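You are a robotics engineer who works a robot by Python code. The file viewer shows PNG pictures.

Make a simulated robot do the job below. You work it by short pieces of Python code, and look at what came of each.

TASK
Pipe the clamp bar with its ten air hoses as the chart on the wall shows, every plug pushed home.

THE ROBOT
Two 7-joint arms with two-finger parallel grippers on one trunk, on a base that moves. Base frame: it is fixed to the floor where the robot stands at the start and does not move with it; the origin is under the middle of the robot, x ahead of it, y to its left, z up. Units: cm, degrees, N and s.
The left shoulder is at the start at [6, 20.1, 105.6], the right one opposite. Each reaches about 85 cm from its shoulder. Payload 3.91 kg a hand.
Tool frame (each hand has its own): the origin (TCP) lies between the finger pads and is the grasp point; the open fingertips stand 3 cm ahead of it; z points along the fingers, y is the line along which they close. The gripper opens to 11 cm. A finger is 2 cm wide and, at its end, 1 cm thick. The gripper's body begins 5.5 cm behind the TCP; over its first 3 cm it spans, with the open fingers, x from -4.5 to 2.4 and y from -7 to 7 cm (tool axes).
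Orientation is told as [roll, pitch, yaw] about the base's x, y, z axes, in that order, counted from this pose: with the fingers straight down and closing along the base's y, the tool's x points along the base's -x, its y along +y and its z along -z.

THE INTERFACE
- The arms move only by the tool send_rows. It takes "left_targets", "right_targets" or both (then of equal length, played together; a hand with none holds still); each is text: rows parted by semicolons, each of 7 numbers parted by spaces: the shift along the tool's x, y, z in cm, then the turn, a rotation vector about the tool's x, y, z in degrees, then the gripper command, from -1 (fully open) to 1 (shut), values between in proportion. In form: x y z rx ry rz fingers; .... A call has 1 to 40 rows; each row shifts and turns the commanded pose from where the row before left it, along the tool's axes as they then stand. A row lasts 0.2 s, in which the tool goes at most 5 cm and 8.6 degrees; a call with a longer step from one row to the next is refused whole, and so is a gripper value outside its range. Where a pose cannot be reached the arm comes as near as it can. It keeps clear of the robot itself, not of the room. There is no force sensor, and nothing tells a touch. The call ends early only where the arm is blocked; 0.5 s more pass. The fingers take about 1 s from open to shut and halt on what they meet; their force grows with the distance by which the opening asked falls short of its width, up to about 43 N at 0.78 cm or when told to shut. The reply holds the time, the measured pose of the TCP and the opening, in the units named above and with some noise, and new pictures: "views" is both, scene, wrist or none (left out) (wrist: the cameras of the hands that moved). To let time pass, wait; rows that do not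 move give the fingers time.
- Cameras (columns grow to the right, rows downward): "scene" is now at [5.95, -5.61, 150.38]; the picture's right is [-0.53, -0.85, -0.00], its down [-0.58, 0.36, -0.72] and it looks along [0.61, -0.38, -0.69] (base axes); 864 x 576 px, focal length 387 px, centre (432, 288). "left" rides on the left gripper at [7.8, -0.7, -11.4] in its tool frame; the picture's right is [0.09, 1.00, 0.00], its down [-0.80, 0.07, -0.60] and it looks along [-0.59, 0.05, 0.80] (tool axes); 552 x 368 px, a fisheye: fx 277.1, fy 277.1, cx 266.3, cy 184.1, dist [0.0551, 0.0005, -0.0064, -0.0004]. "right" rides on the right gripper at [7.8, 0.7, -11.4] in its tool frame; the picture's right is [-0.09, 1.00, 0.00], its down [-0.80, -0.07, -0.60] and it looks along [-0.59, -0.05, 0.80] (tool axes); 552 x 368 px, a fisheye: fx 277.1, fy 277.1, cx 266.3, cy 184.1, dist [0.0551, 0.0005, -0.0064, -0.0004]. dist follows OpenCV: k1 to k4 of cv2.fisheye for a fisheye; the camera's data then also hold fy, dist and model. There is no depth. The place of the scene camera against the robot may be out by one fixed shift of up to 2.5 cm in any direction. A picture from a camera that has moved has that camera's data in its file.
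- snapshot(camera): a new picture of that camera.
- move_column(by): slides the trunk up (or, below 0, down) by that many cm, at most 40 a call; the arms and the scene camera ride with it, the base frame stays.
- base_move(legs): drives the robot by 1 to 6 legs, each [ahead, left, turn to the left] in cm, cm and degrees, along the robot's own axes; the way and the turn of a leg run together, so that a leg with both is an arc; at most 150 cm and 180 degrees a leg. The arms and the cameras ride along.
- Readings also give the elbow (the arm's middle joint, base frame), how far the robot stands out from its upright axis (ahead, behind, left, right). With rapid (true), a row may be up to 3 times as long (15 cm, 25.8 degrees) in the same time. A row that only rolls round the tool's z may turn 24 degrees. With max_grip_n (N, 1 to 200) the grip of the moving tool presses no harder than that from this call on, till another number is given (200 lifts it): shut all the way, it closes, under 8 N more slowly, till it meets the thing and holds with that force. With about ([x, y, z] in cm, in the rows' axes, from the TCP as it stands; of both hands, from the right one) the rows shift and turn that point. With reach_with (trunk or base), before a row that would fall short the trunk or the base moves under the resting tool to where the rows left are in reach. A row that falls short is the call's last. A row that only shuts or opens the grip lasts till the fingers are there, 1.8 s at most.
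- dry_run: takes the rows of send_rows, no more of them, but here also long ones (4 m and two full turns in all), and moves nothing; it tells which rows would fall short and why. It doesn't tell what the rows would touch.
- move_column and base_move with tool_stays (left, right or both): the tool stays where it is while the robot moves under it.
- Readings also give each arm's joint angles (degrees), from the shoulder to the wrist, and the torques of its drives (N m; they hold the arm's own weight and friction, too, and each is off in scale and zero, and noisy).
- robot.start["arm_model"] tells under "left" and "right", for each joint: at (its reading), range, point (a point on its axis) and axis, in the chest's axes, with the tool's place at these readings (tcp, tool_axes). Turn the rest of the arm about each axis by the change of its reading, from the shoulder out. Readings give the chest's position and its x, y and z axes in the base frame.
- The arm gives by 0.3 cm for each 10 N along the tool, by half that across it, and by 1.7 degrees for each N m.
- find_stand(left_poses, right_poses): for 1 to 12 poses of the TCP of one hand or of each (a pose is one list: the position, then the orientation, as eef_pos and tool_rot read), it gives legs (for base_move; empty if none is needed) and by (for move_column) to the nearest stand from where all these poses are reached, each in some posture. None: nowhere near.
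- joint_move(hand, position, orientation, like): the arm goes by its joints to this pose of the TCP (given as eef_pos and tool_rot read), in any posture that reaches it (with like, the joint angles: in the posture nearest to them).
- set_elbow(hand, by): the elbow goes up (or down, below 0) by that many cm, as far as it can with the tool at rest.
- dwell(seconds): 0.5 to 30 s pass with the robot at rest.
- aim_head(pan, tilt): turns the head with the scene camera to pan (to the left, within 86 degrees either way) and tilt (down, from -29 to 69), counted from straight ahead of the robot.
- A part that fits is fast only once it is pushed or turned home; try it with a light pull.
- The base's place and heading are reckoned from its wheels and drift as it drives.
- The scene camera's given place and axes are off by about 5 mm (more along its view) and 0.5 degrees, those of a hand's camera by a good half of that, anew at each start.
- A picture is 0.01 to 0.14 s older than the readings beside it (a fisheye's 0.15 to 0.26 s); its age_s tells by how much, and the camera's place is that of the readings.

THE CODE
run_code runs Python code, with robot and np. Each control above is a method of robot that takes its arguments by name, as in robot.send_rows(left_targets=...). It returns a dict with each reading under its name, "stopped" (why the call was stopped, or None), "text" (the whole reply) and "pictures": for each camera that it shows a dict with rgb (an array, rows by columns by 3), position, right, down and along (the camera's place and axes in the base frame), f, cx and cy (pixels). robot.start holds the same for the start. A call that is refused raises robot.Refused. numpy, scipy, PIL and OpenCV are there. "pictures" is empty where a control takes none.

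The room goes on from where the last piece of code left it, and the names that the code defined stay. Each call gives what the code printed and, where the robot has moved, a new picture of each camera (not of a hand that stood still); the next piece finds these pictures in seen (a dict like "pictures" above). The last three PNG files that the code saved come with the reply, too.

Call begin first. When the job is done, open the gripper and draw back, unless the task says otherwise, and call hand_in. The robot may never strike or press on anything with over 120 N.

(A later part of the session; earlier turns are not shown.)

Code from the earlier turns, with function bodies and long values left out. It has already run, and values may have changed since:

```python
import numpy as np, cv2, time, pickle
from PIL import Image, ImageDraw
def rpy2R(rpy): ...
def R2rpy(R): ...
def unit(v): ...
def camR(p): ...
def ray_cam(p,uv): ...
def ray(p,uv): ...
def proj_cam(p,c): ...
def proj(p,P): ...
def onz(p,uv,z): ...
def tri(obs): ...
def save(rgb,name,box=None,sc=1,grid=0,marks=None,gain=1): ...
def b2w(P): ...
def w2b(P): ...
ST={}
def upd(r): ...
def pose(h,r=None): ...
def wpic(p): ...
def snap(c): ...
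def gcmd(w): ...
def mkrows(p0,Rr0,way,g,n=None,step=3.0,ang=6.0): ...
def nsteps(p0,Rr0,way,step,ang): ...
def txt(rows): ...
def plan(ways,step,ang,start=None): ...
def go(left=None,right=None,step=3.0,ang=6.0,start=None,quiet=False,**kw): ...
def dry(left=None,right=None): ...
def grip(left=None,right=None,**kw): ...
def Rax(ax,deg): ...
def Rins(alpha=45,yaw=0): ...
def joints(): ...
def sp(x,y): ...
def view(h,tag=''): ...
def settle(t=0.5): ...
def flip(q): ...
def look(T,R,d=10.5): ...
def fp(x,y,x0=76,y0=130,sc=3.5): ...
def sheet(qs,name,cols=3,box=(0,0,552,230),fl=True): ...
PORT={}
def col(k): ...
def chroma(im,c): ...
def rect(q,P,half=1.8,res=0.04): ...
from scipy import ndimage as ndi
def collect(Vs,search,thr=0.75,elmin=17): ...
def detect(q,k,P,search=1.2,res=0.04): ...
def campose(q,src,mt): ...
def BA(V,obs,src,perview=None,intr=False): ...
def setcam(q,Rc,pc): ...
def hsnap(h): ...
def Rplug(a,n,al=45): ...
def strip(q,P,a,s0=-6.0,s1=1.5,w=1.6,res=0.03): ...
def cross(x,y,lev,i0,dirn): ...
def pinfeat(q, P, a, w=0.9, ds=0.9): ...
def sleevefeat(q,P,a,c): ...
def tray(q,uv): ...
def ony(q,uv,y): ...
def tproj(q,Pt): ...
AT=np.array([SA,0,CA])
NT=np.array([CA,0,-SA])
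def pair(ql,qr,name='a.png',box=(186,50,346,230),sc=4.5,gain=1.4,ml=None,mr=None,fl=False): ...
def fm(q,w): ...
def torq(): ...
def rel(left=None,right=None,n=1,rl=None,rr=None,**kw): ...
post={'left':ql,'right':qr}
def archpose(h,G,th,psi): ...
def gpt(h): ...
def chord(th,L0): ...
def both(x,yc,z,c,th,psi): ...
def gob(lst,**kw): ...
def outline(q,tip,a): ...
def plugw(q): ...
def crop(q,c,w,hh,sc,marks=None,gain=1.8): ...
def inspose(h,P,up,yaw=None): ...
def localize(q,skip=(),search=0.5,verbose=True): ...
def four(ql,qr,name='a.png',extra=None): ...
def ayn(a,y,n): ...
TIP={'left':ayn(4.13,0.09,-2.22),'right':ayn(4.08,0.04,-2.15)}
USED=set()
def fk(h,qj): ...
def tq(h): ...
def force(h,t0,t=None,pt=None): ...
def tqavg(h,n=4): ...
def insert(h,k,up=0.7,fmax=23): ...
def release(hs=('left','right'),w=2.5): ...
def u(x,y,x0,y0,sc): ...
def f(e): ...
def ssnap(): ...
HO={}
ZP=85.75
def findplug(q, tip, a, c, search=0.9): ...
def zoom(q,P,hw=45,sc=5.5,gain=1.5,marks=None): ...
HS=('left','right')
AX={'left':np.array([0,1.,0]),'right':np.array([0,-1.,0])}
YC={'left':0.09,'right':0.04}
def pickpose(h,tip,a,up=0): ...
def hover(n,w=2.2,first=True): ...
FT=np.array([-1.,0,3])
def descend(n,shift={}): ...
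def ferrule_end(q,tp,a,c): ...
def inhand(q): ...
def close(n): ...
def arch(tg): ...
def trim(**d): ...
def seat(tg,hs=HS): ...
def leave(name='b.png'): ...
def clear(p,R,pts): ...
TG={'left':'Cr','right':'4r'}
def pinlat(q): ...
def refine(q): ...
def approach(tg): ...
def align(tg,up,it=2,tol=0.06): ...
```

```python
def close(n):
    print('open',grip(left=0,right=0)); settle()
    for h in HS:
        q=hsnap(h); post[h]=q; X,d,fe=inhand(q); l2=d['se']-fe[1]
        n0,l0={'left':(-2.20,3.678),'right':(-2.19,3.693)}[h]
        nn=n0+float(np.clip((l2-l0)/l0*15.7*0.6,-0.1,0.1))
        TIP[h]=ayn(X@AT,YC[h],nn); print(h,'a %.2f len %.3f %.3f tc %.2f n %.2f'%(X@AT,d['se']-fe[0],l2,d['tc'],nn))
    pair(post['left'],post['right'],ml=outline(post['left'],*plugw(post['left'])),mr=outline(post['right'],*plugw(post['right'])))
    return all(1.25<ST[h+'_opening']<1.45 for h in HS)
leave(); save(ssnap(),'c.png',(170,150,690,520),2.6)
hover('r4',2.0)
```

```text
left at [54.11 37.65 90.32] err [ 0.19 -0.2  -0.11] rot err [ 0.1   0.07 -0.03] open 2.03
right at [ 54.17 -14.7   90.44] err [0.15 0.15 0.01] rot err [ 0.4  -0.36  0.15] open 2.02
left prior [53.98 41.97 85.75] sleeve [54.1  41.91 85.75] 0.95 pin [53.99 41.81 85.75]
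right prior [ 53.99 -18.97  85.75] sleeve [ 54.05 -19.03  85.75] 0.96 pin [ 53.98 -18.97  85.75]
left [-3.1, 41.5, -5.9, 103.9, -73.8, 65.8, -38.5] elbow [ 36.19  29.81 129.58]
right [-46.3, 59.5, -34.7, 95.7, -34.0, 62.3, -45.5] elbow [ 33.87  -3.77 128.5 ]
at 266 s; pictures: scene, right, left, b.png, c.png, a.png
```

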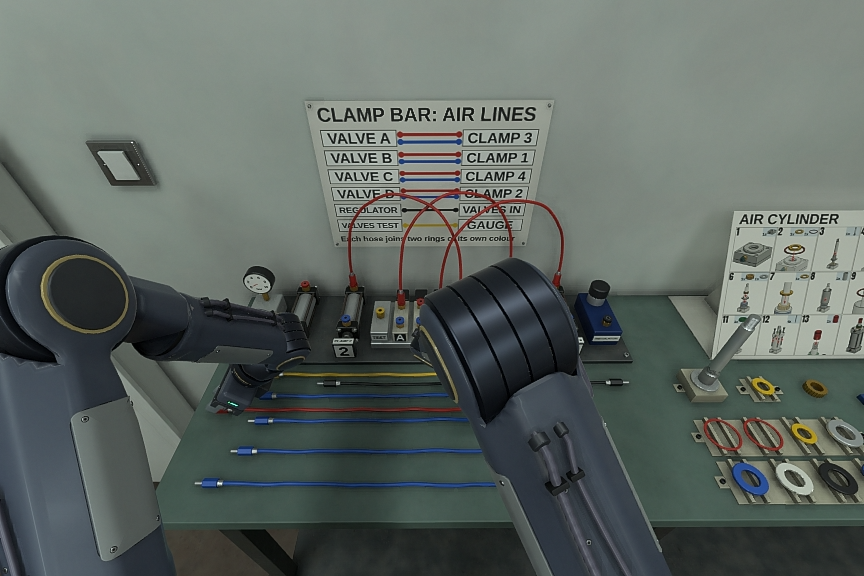

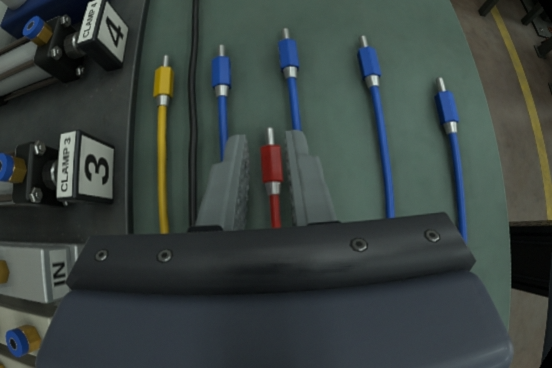

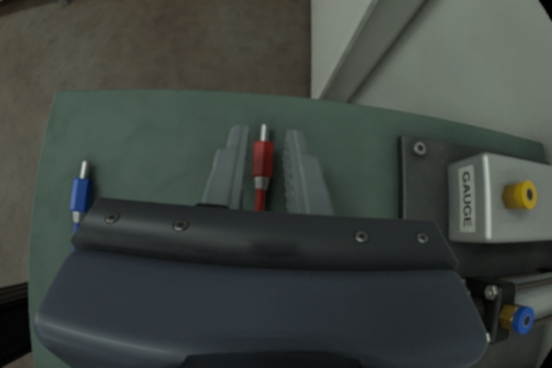

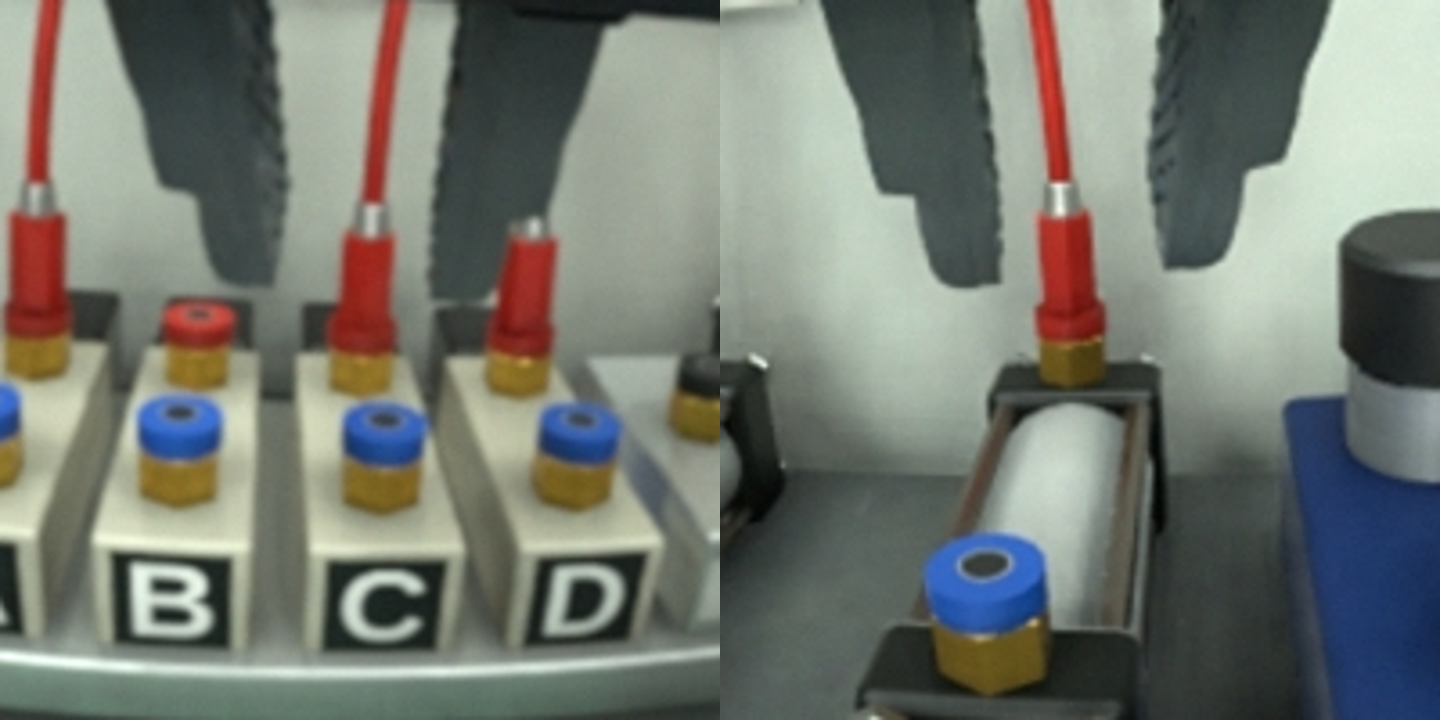

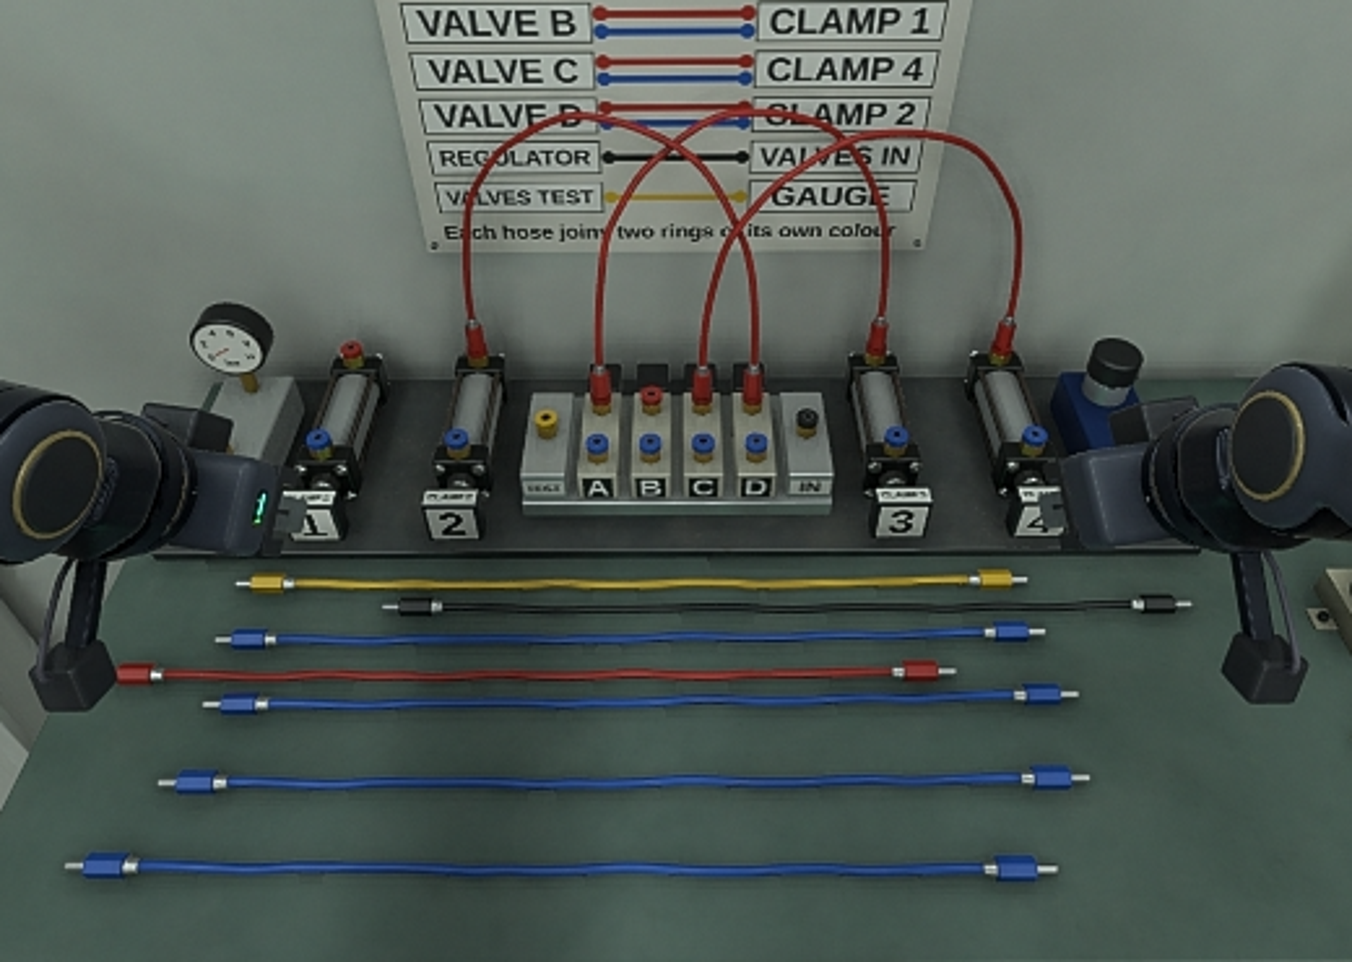

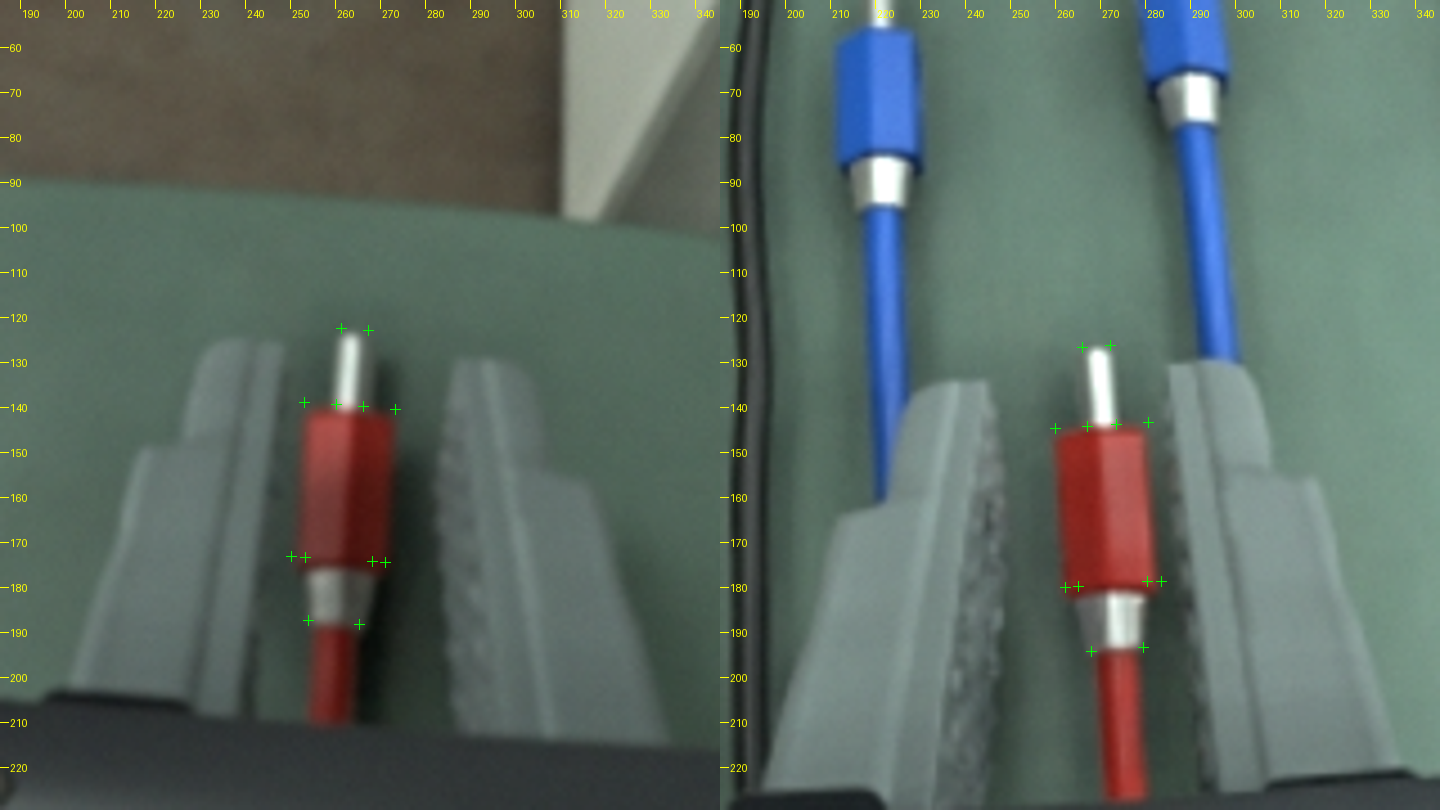

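```python
TG={'left':'1r','right':'Br'}; YAW={'left':20,'right':5}
if descend('r4',{'right':0.55}) and close('r4'):
    arch(TG)
    print(dry(**{h:[inspose(h,PORT[TG[h]],2.5),inspose(h,PORT[TG[h]],-3)] for h in HS}))
```

```text
left corr [ 0.02 -0.14  0.  ] 0.97
right corr [0.66 0.02 0.  ] 0.97
left touch 1.5 z 87.96999999999998
right touch 2.0 z 87.87999999999998
{'left': (np.float64(88.08), array([ 0.09, -0.09,  0.27])), 'right': (np.float64(87.92), array([ 0.1 ,  0.05, -0.09]))}
open (1.37, 1.34)
left a 4.06 len 4.496 3.682 tc 0.07 n -2.19
right a 4.07 len 4.462 3.674 tc -0.08 n -2.24
left at [ 60.03  28.72 100.25] err [ 0.06  0.06 -0.01] rot err [-0.07  0.19 -0.3 ] open 1.37
right at [ 59.79   2.85 100.32] err [0.02 0.1  0.05] rot err [ 0.12 -0.59 -0.13] open 1.34
left [-24.6, 20.9, -25.1, 117.8, -95.3, 22.8, 102.3] elbow [ 24.78  28.47 137.13]
right [-73.5, 50.1, -54.1, 108.9, 2.7, 5.5, 27.1] elbow [ 21.19  -2.25 134.2 ]
open 1.37 1.34
every row is in reach
at 283 s; pictures: scene, right, left, a.png
```

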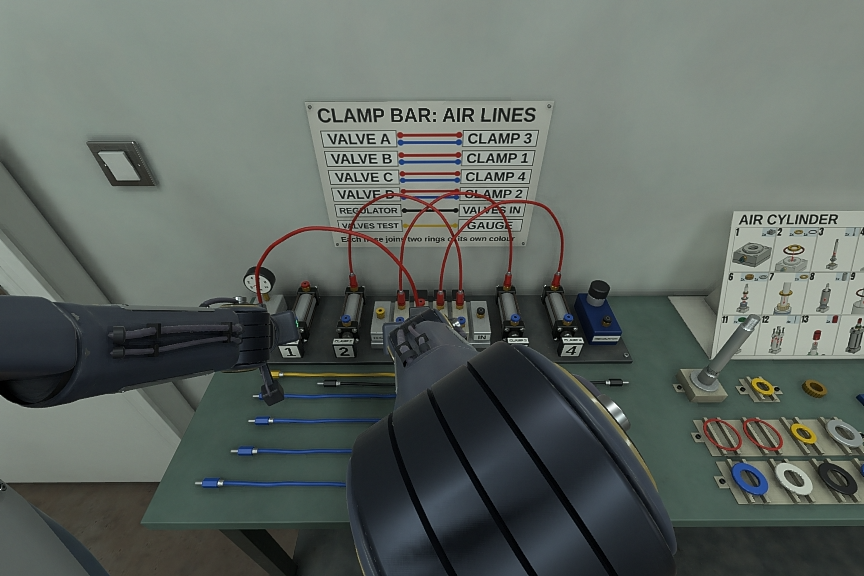

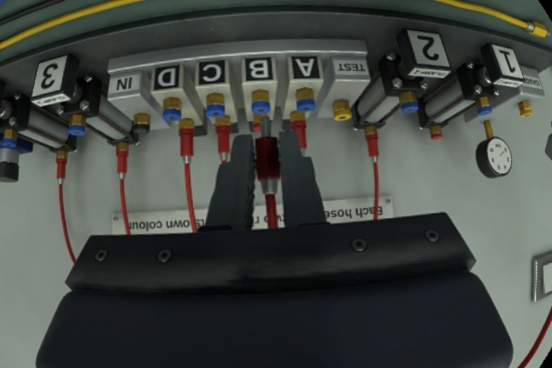

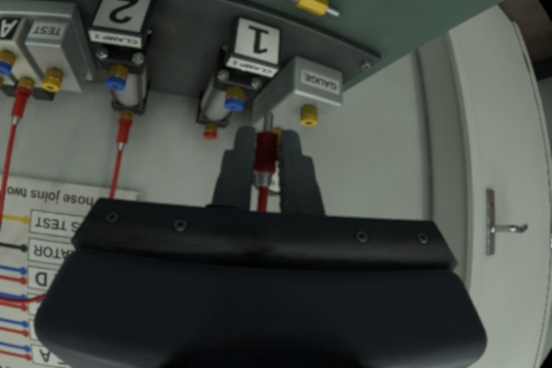

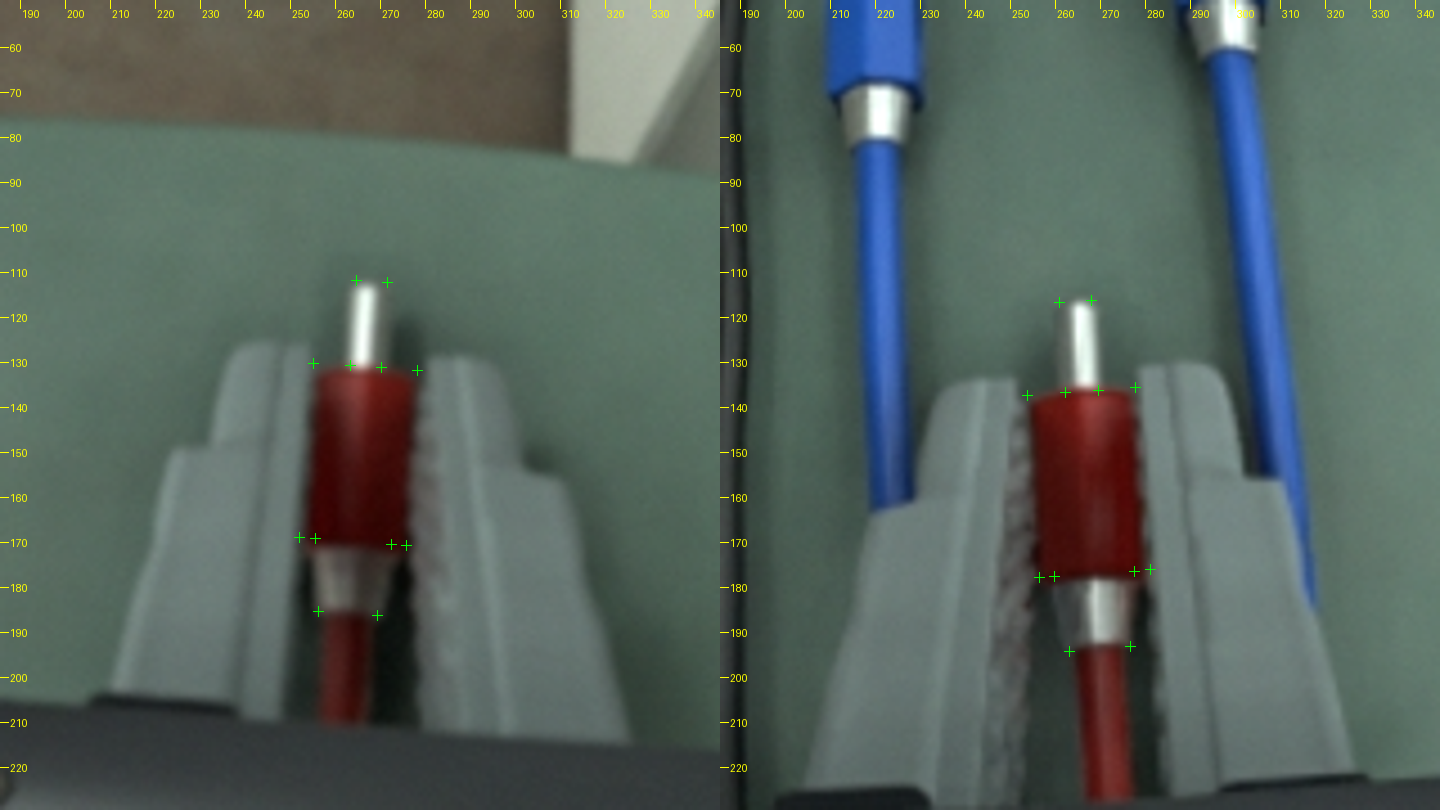

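```python
Q=approach(TG)
```

```text
left loc [ 0.05  0.01 -0.03  0.02  0.03 -0.04] {'G': 0.0, '1r': 0.0}
left pin lateral 0.030 score 25.5
right loc [ 0.04 -0.02 -0.02  0.03 -0.06 -0.02] {'2b': 0.0, 'T': 0.1, 'I': 0.1, 'Db': 0.0, 'Cb': 0.0, 'Br': 0.1, 'Bb': 0.0, 'Ab': 0.2}
right pin lateral -0.010 score 42.3
left loc [ 0.08  0.01 -0.09 -0.01  0.02 -0.03] {'G': 0.0, '1r': 0.0}
right loc [-0.01 -0.05 -0.07  0.03 -0.06 -0.04] {'2b': 0.0, 'T': 0.0, 'I': 0.1, 'Db': 0.0, 'Cb': 0.1, 'Br': 0.1, 'Bb': 0.1, 'Ab': 0.1}
left tip off [ 0.03 -0.    0.04] axis [0.07 0.03]
right tip off [-0.03 -0.    0.01] axis [0.06 0.03]
{'left': (np.float64(-0.010000000000000675), 22.947613894939423), 'right': (np.float64(-6.661338147750939e-16), 31.052294373512268)}
left [-7.3, 49.1, -10.8, 72.6, -62.8, 25.8, 66.1] elbow [ 38.98  26.91 127.35]
right [-48.5, 60.2, -41.2, 81.2, 1.7, 12.0, 21.4] elbow [ 32.9   -2.89 128.69]
at 289 s; pictures: scene, right, left, a.png
```

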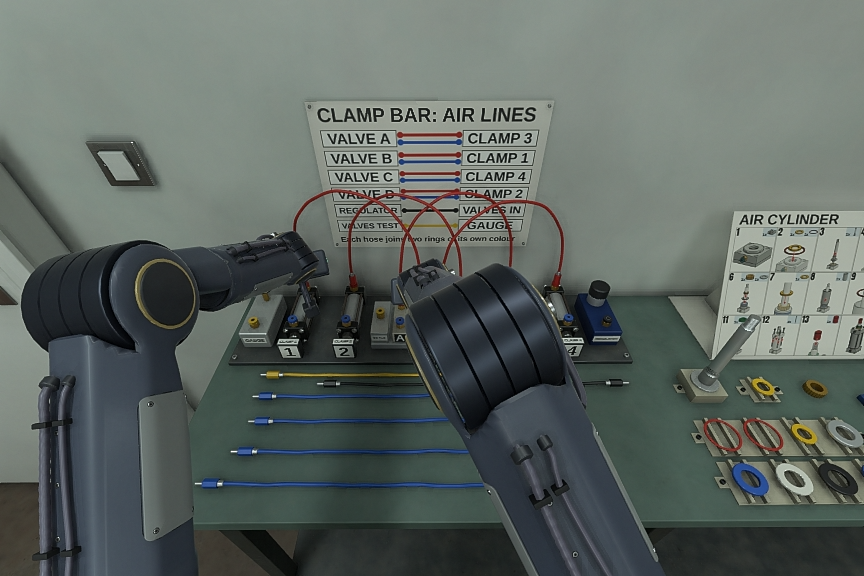

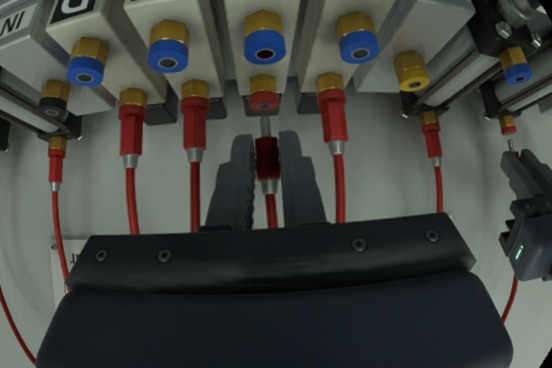

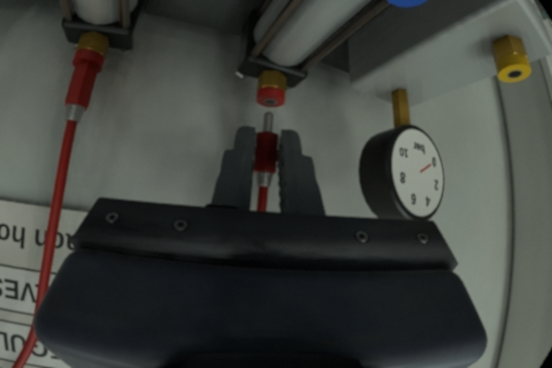

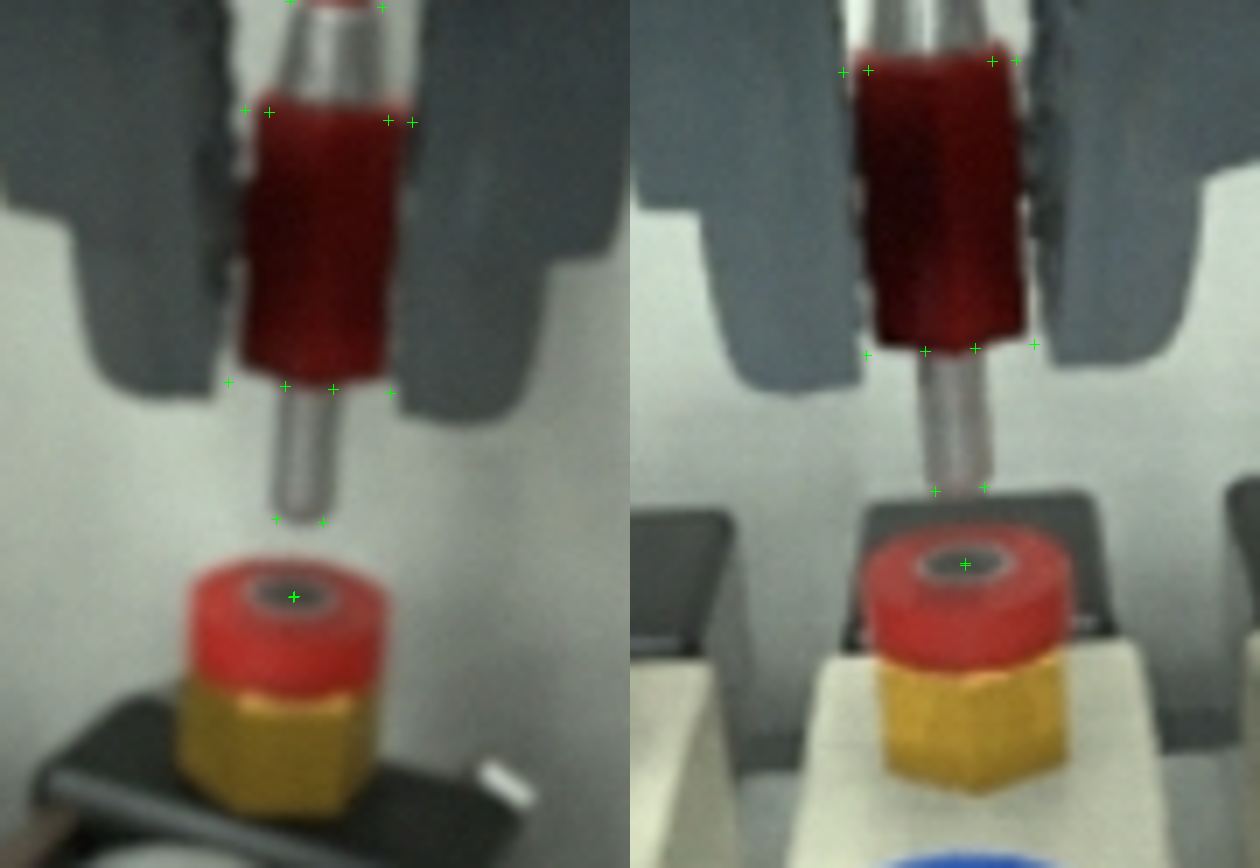

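```python
res=seat(TG)
```

```text
left 1r NOT ENTERING [-2.72  0.71  9.27]
left 1r not seated [-0.52  1.47  8.51] 0.010000000000008002
0.5:0.59/0 0.8:0.67/2 1.0:0.69/6 1.2:0.70/9 0.8:0.68/3
right Br push 22 N depth 1.48; pull -9 N depth 1.51 lat [-6.28 -2.01] OK
0.5:0.63/1 0.8:0.74/2 1.0:0.99/3 1.2:1.05/5 1.5:1.36/6 1.8:1.50/7 2.0:1.58/10 2.2:1.72/13 2.5:2.02/11 2.8:2.14/12 3.0:2.15/17 3.2:2.17/23 1.9:2.24/-1 1.7:2.23/-7 2.2:2.21/-0
at 301 s; pictures: scene, right, left, a.png
```

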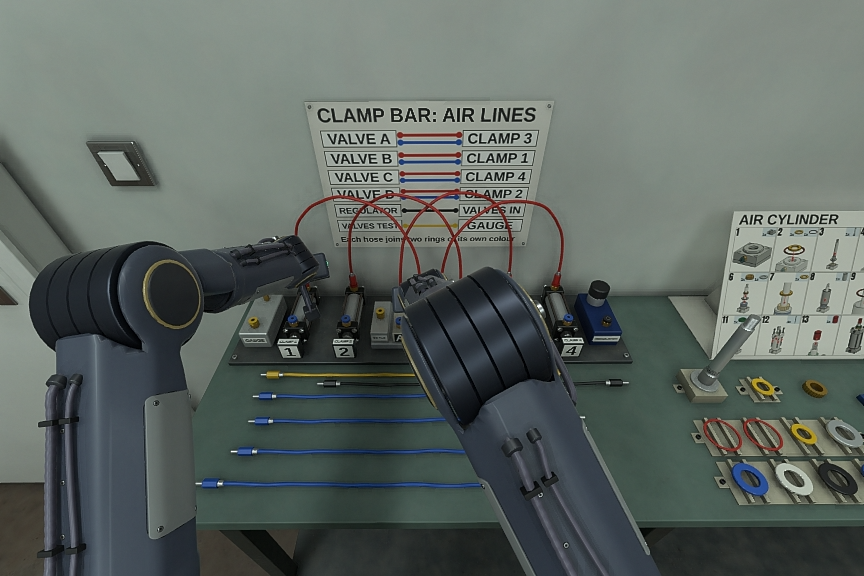

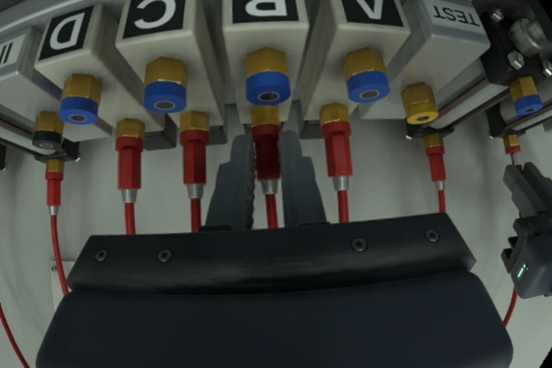

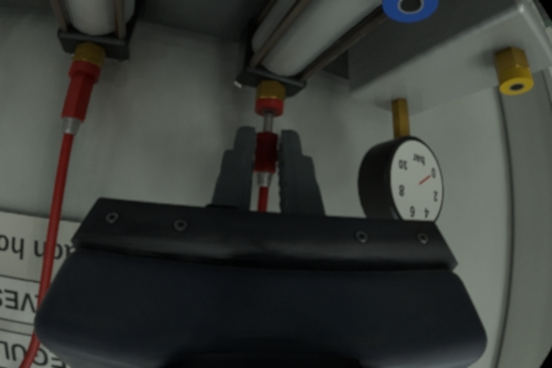

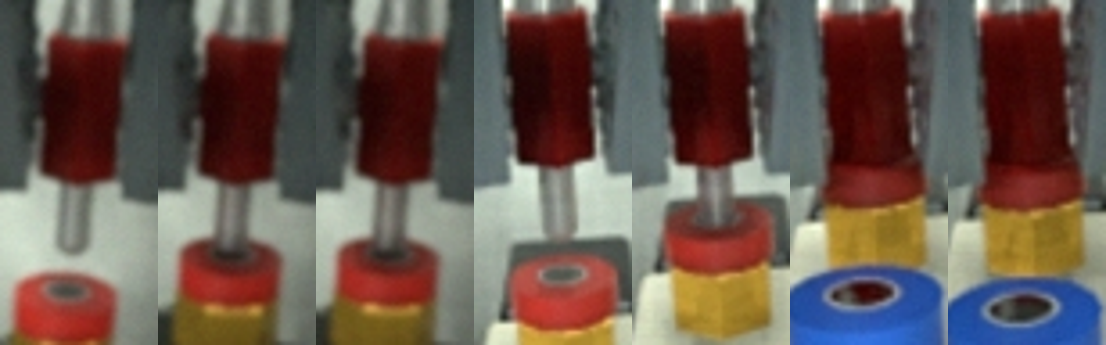

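```python
ql=hsnap('left'); qr=localize(hsnap('right'),USED)
tp,a=plugw(ql); P0=PORT['1r']
Image.fromarray(np.hstack([crop(ql,(268,112),24,28,14,[proj(ql,tp)],gain=2.2),crop(qr,proj(qr,P0),16,19,20.65,[proj(qr,P0),proj(qr,tp)],gain=2)[:784]])).save('a.png')
print(tp-P0)
```

```text
right loc [-0.03 -0.01  0.07  0.04 -0.02 -0.11] {'T': 0.0, 'Db': 0.1, 'Cb': 0.1, 'Bb': 0.1, 'Ab': 0.1}
[-0.12  0.01  0.16]
at 302 s; pictures: a.png
```

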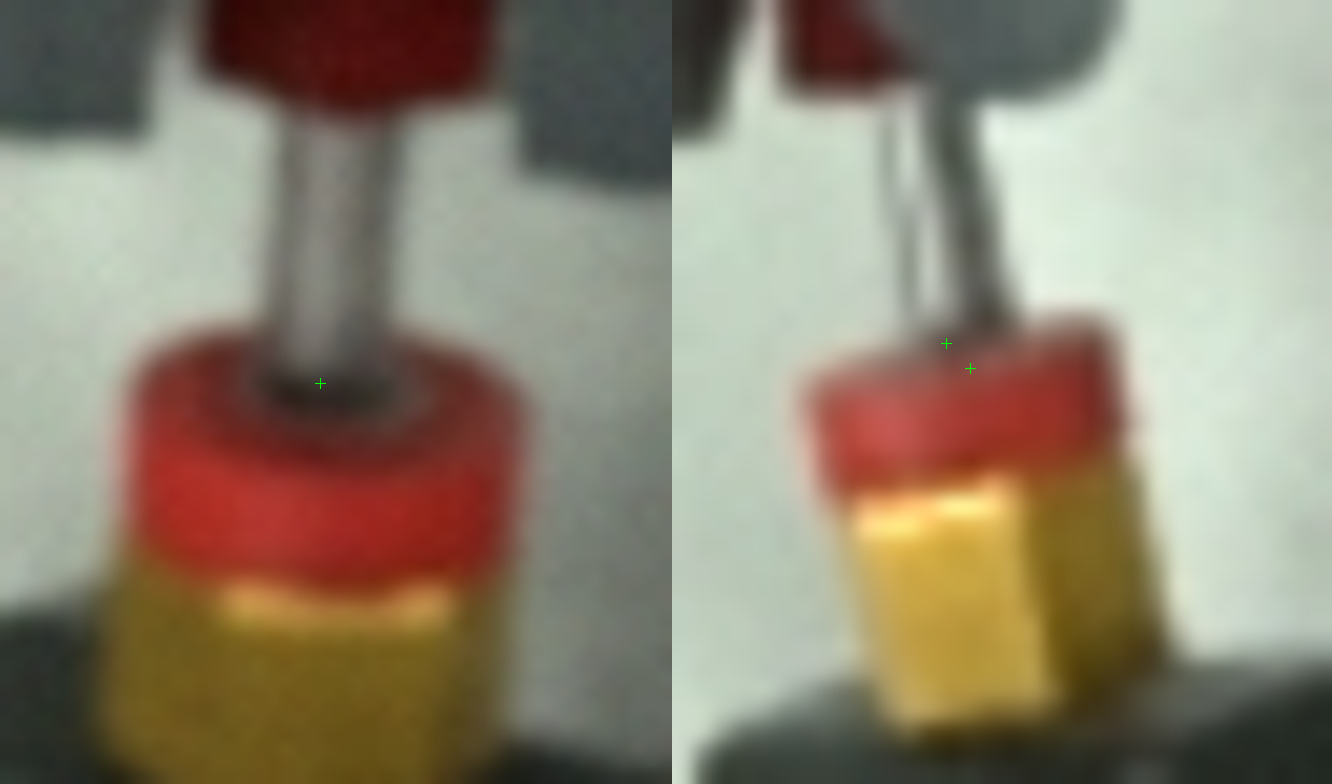

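```python
def nudge(h,dn=0,dy=0,dz=0):
    R=pose(h)[1]; rel(**{h:R@(dn*NT+np.array([0,dy,0]))+[0,0,dz]},n=2); settle()
nudge('left',0.13,0,0.8)
q=localize(hsnap('left'),USED); e=plugw(q)[0]-PORT['1r']; print(e, 'n-off',e@(q['R']@NT),'y-off',e@q['R'][:,1],pinlat(q))
res=seat(TG,('left',))
```

```text
left loc [ 0.15  0.11 -0.01  0.08  0.07 -0.06] {'G': 0.0, '1r': 0.0}
[-0.11 -0.01  0.79] n-off 0.10062978560727352 y-off 0.02812944011556366 (np.float64(-0.010000000000000675), 23.57018291950226)
left 1r push 25 N depth 1.58; pull -10 N depth 1.31 lat [-6.2  -0.32] OK
0.5:0.43/-0 0.8:0.68/-0 1.0:0.71/3 1.2:1.07/3 1.5:1.47/2 1.8:1.46/6 2.0:1.51/9 2.2:1.73/11 2.5:1.87/10 2.8:2.02/12 3.0:2.03/16 3.2:2.05/18 3.5:2.06/23 3.8:2.27/25 2.2:2.02/5 2.0:2.01/-0 1.8:1.99/-3 1.6:1.98/-8 2.2:2.02/-2
at 313 s; pictures: scene, left, a.png
```

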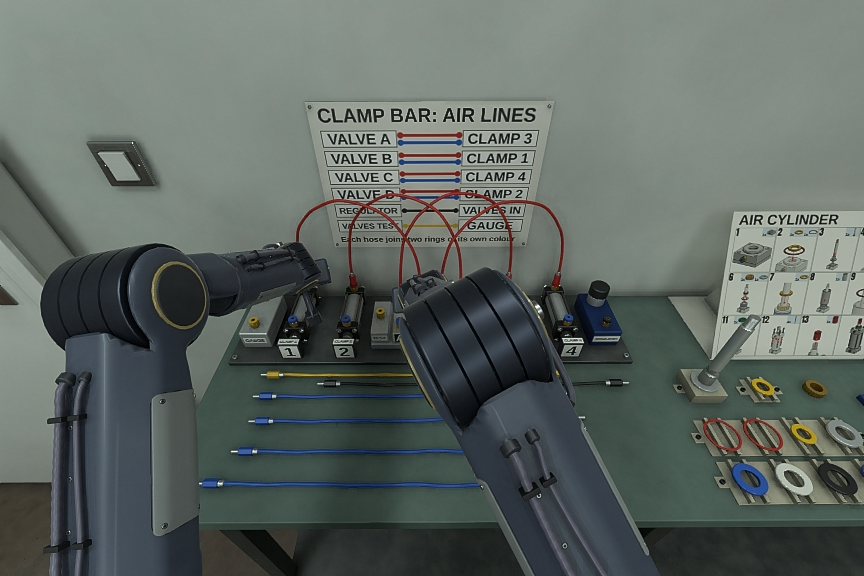

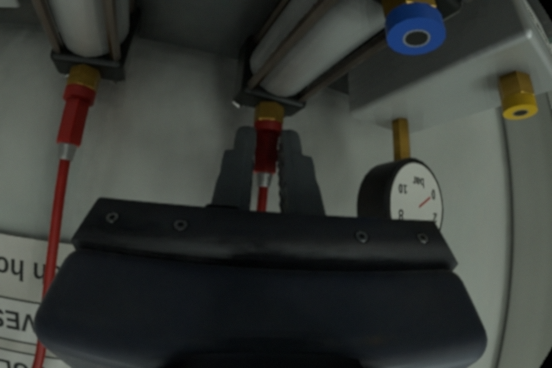

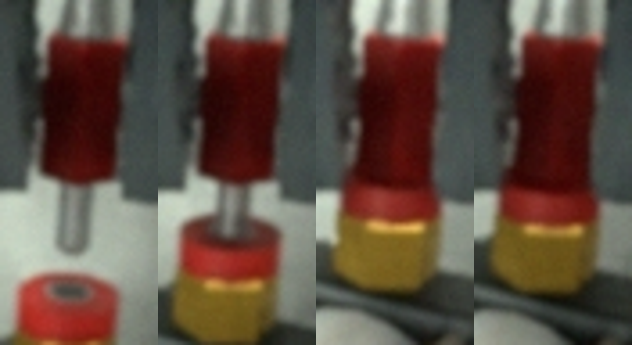

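```python
def calib(tg):
    for h in HS:
        q=localize(hsnap(h),USED); X=q['R'].T@(PORT[tg[h]]-q['tcp']); print(h,'port in tool a,y,n',np.array([X@AT,X[1],X@NT]),'model tip',np.array([TIP[h]@AT,TIP[h][1],TIP[h]@NT]))
calib(TG)
leave(); save(ssnap(),'c.png',(170,150,690,520),2.6); joints()
```

```text
left loc [ 0.06 -0.03 -0.05 -0.03 -0.   -0.01] {'G': 0.0, '1b': 0.0}
left port in tool a,y,n [ 2.79  0.1  -2.32] model tip [ 4.06  0.1  -2.19]
right loc [-0.02 -0.05  0.08  0.04 -0.02  0.06] {'T': 0.1, 'Db': 0.0, 'Cb': 0.0, 'Bb': 0.0, 'Ab': 0.1}
right port in tool a,y,n [ 2.67  0.02 -2.24] model tip [ 4.07  0.03 -2.24]
left [25.0, 4.9, 25.9, 119.5, -32.9, 24.3, 10.3] elbow [ 16.39  34.93 136.82]
right [-40.0, 5.0, -46.6, 119.0, -11.1, 22.0, -12.2] elbow [ 16.1  -27.9  137.92]
at 321 s; pictures: scene, right, left, b.png, c.png
```

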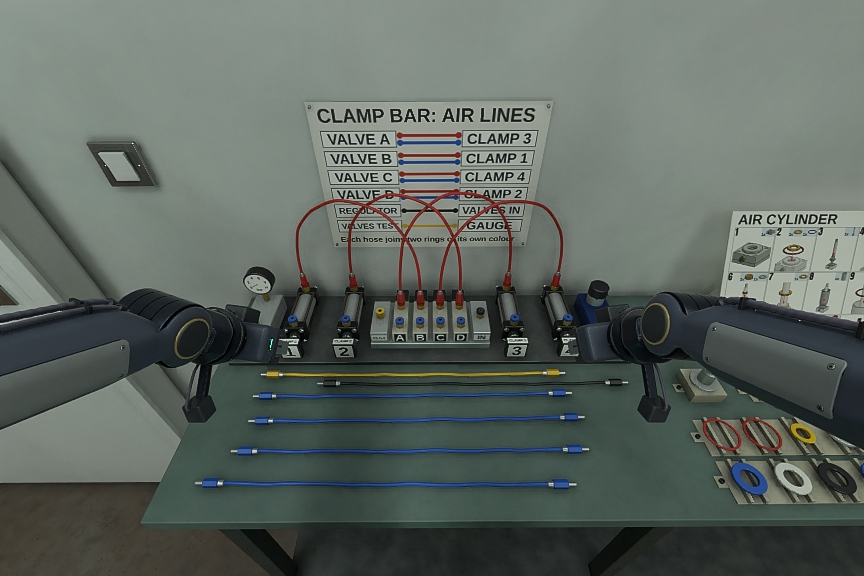

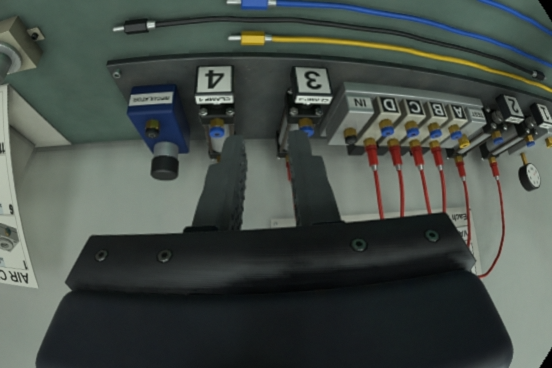

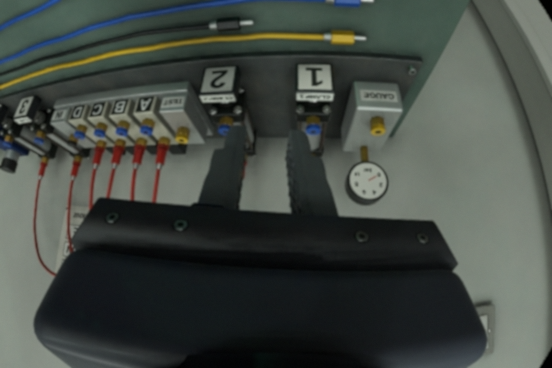

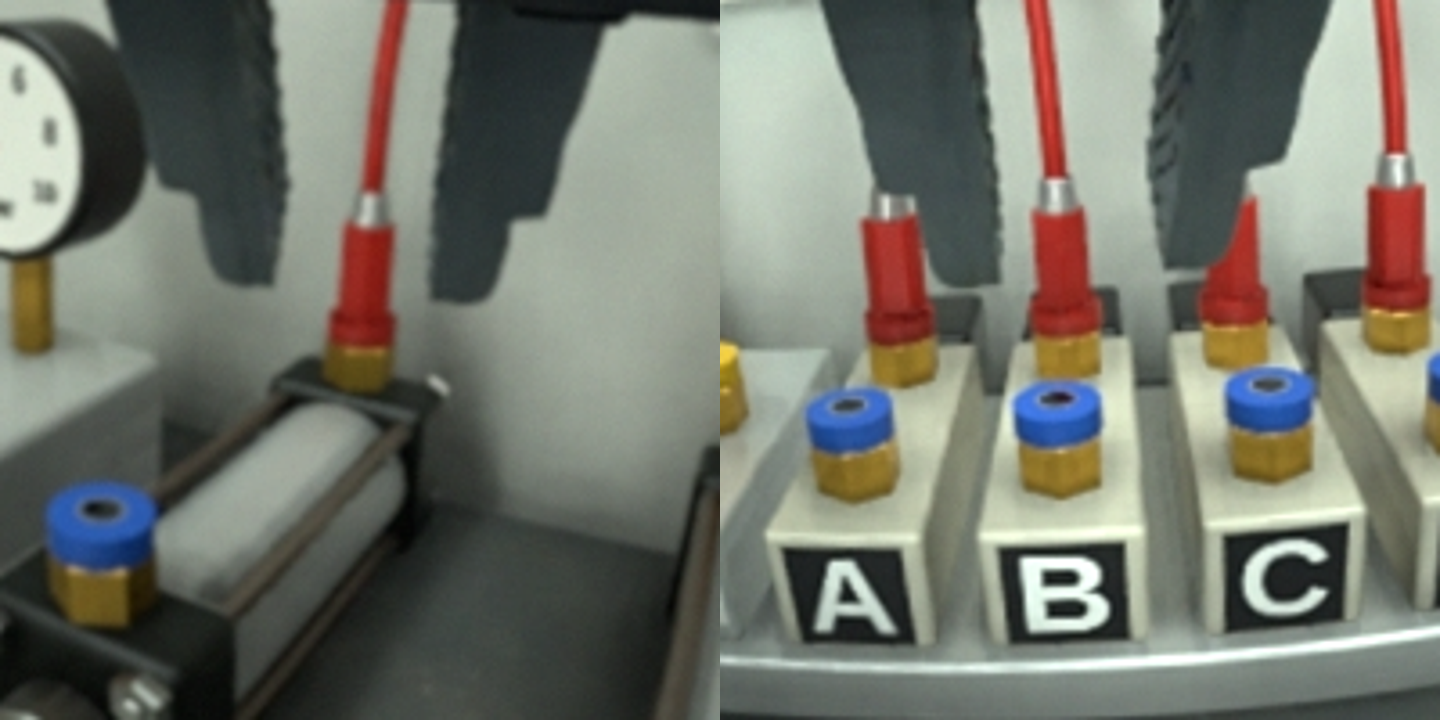

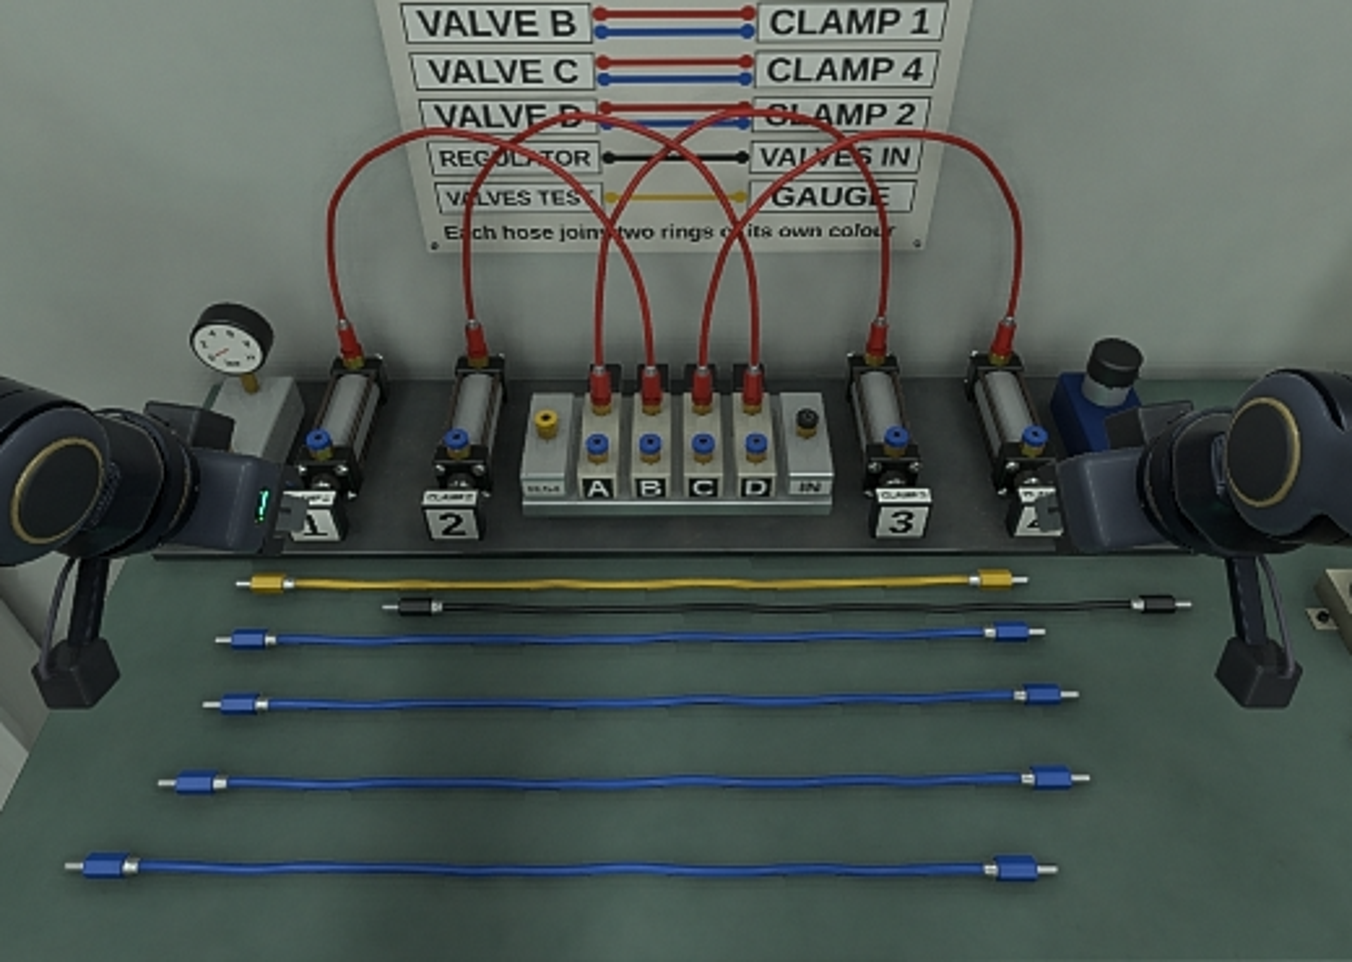

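```python
def close(n):
    print('open',grip(left=0,right=0)); settle()
    for h in HS:
        q=hsnap(h); post[h]=q; X,d,fe=inhand(q); l2=d['se']-fe[1]
        n0,l0={'left':(-2.28,3.678),'right':(-2.20,3.693)}[h]
        nn=n0+float(np.clip(np.nan_to_num((l2-l0)/l0*15.7*0.6),-0.07,0.1))
        TIP[h]=ayn(X@AT,YC[h],nn); print(h,'a %.2f len %.3f %.3f tc %.2f n %.2f'%(X@AT,d['se']-fe[0],l2,d['tc'],nn))
    pair(post['left'],post['right'],ml=outline(post['left'],*plugw(post['left'])),mr=outline(post['right'],*plugw(post['right'])))
    return all(1.25<ST[h+'_opening']<1.45 for h in HS)
A2=82
def uppose(h,tip,up):
    R=Rplug(AX[h],[0,0,1],A2); c=np.array([tip[0],tip[1],85.08+0.12+up])-2.5*AX[h]
    pt=np.array([0,YC[h],3.0]); p=c-R@pt; p[2]=85.08+0.12+up-(R@FT)[2]
    return p,R
def hover2(n,w=2.0):
    H=HO[n]; grip(left=w,right=w)
    ws={h:[uppose(h,H[h]-[3,0,0],12),uppose(h,H[h],8),uppose(h,H[h],2.5)] for h in HS}
    print(dry(**ws))
    if not go(**ws,step=2,ang=6): return
    settle(); Q={}
    for h in HS:
        q=hsnap(h); Q[h]=q; t,s=findplug(q,H[h],AX[h],H['c'],0.6); uv,d=pinfeat(q,H[h],AX[h],w=0.6,ds=0.4); X=onz(q,uv,ZP)
        print(h,'prior',H[h],'sleeve',t,round(s,2),'pin',X); H[h+'_m']=np.array([(t[0]+X[0])/2,H[h][1],ZP])
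    pair(Q['left'],Q['right'],ml=outline(Q['left'],H['left_m'],AX['left']),mr=outline(Q['right'],H['right_m'],AX['right'])); joints()
hover2('k')
```

```text
every row is in reach
left at [59.62 20.13 90.84] err [ 0.13 -0.05  0.03] rot err [ 0.2 -0.  -0.1] open 2.03
right at [ 59.6  -35.13  90.74] err [-0.02 -0.18 -0.07] rot err [-0.2  -0.1  -0.19] open 2.07
left prior [59.56 23.09 85.75] sleeve [60.16 23.06 85.75] 0.69 pin [59.71 23.05 85.75]
right prior [ 59.58 -37.87  85.75] sleeve [ 59.73 -37.75  85.75] 0.74 pin [ 59.52 -37.79  85.75]
left [11.4, 46.9, 30.1, 89.8, -54.8, 67.8, -47.4] elbow [ 38.23  34.91 125.65]
right [-6.4, 41.3, -32.1, 85.1, -8.3, 49.4, -102.1] elbow [ 36.21 -24.44 130.15]
at 328 s; pictures: scene, right, left, a.png
```

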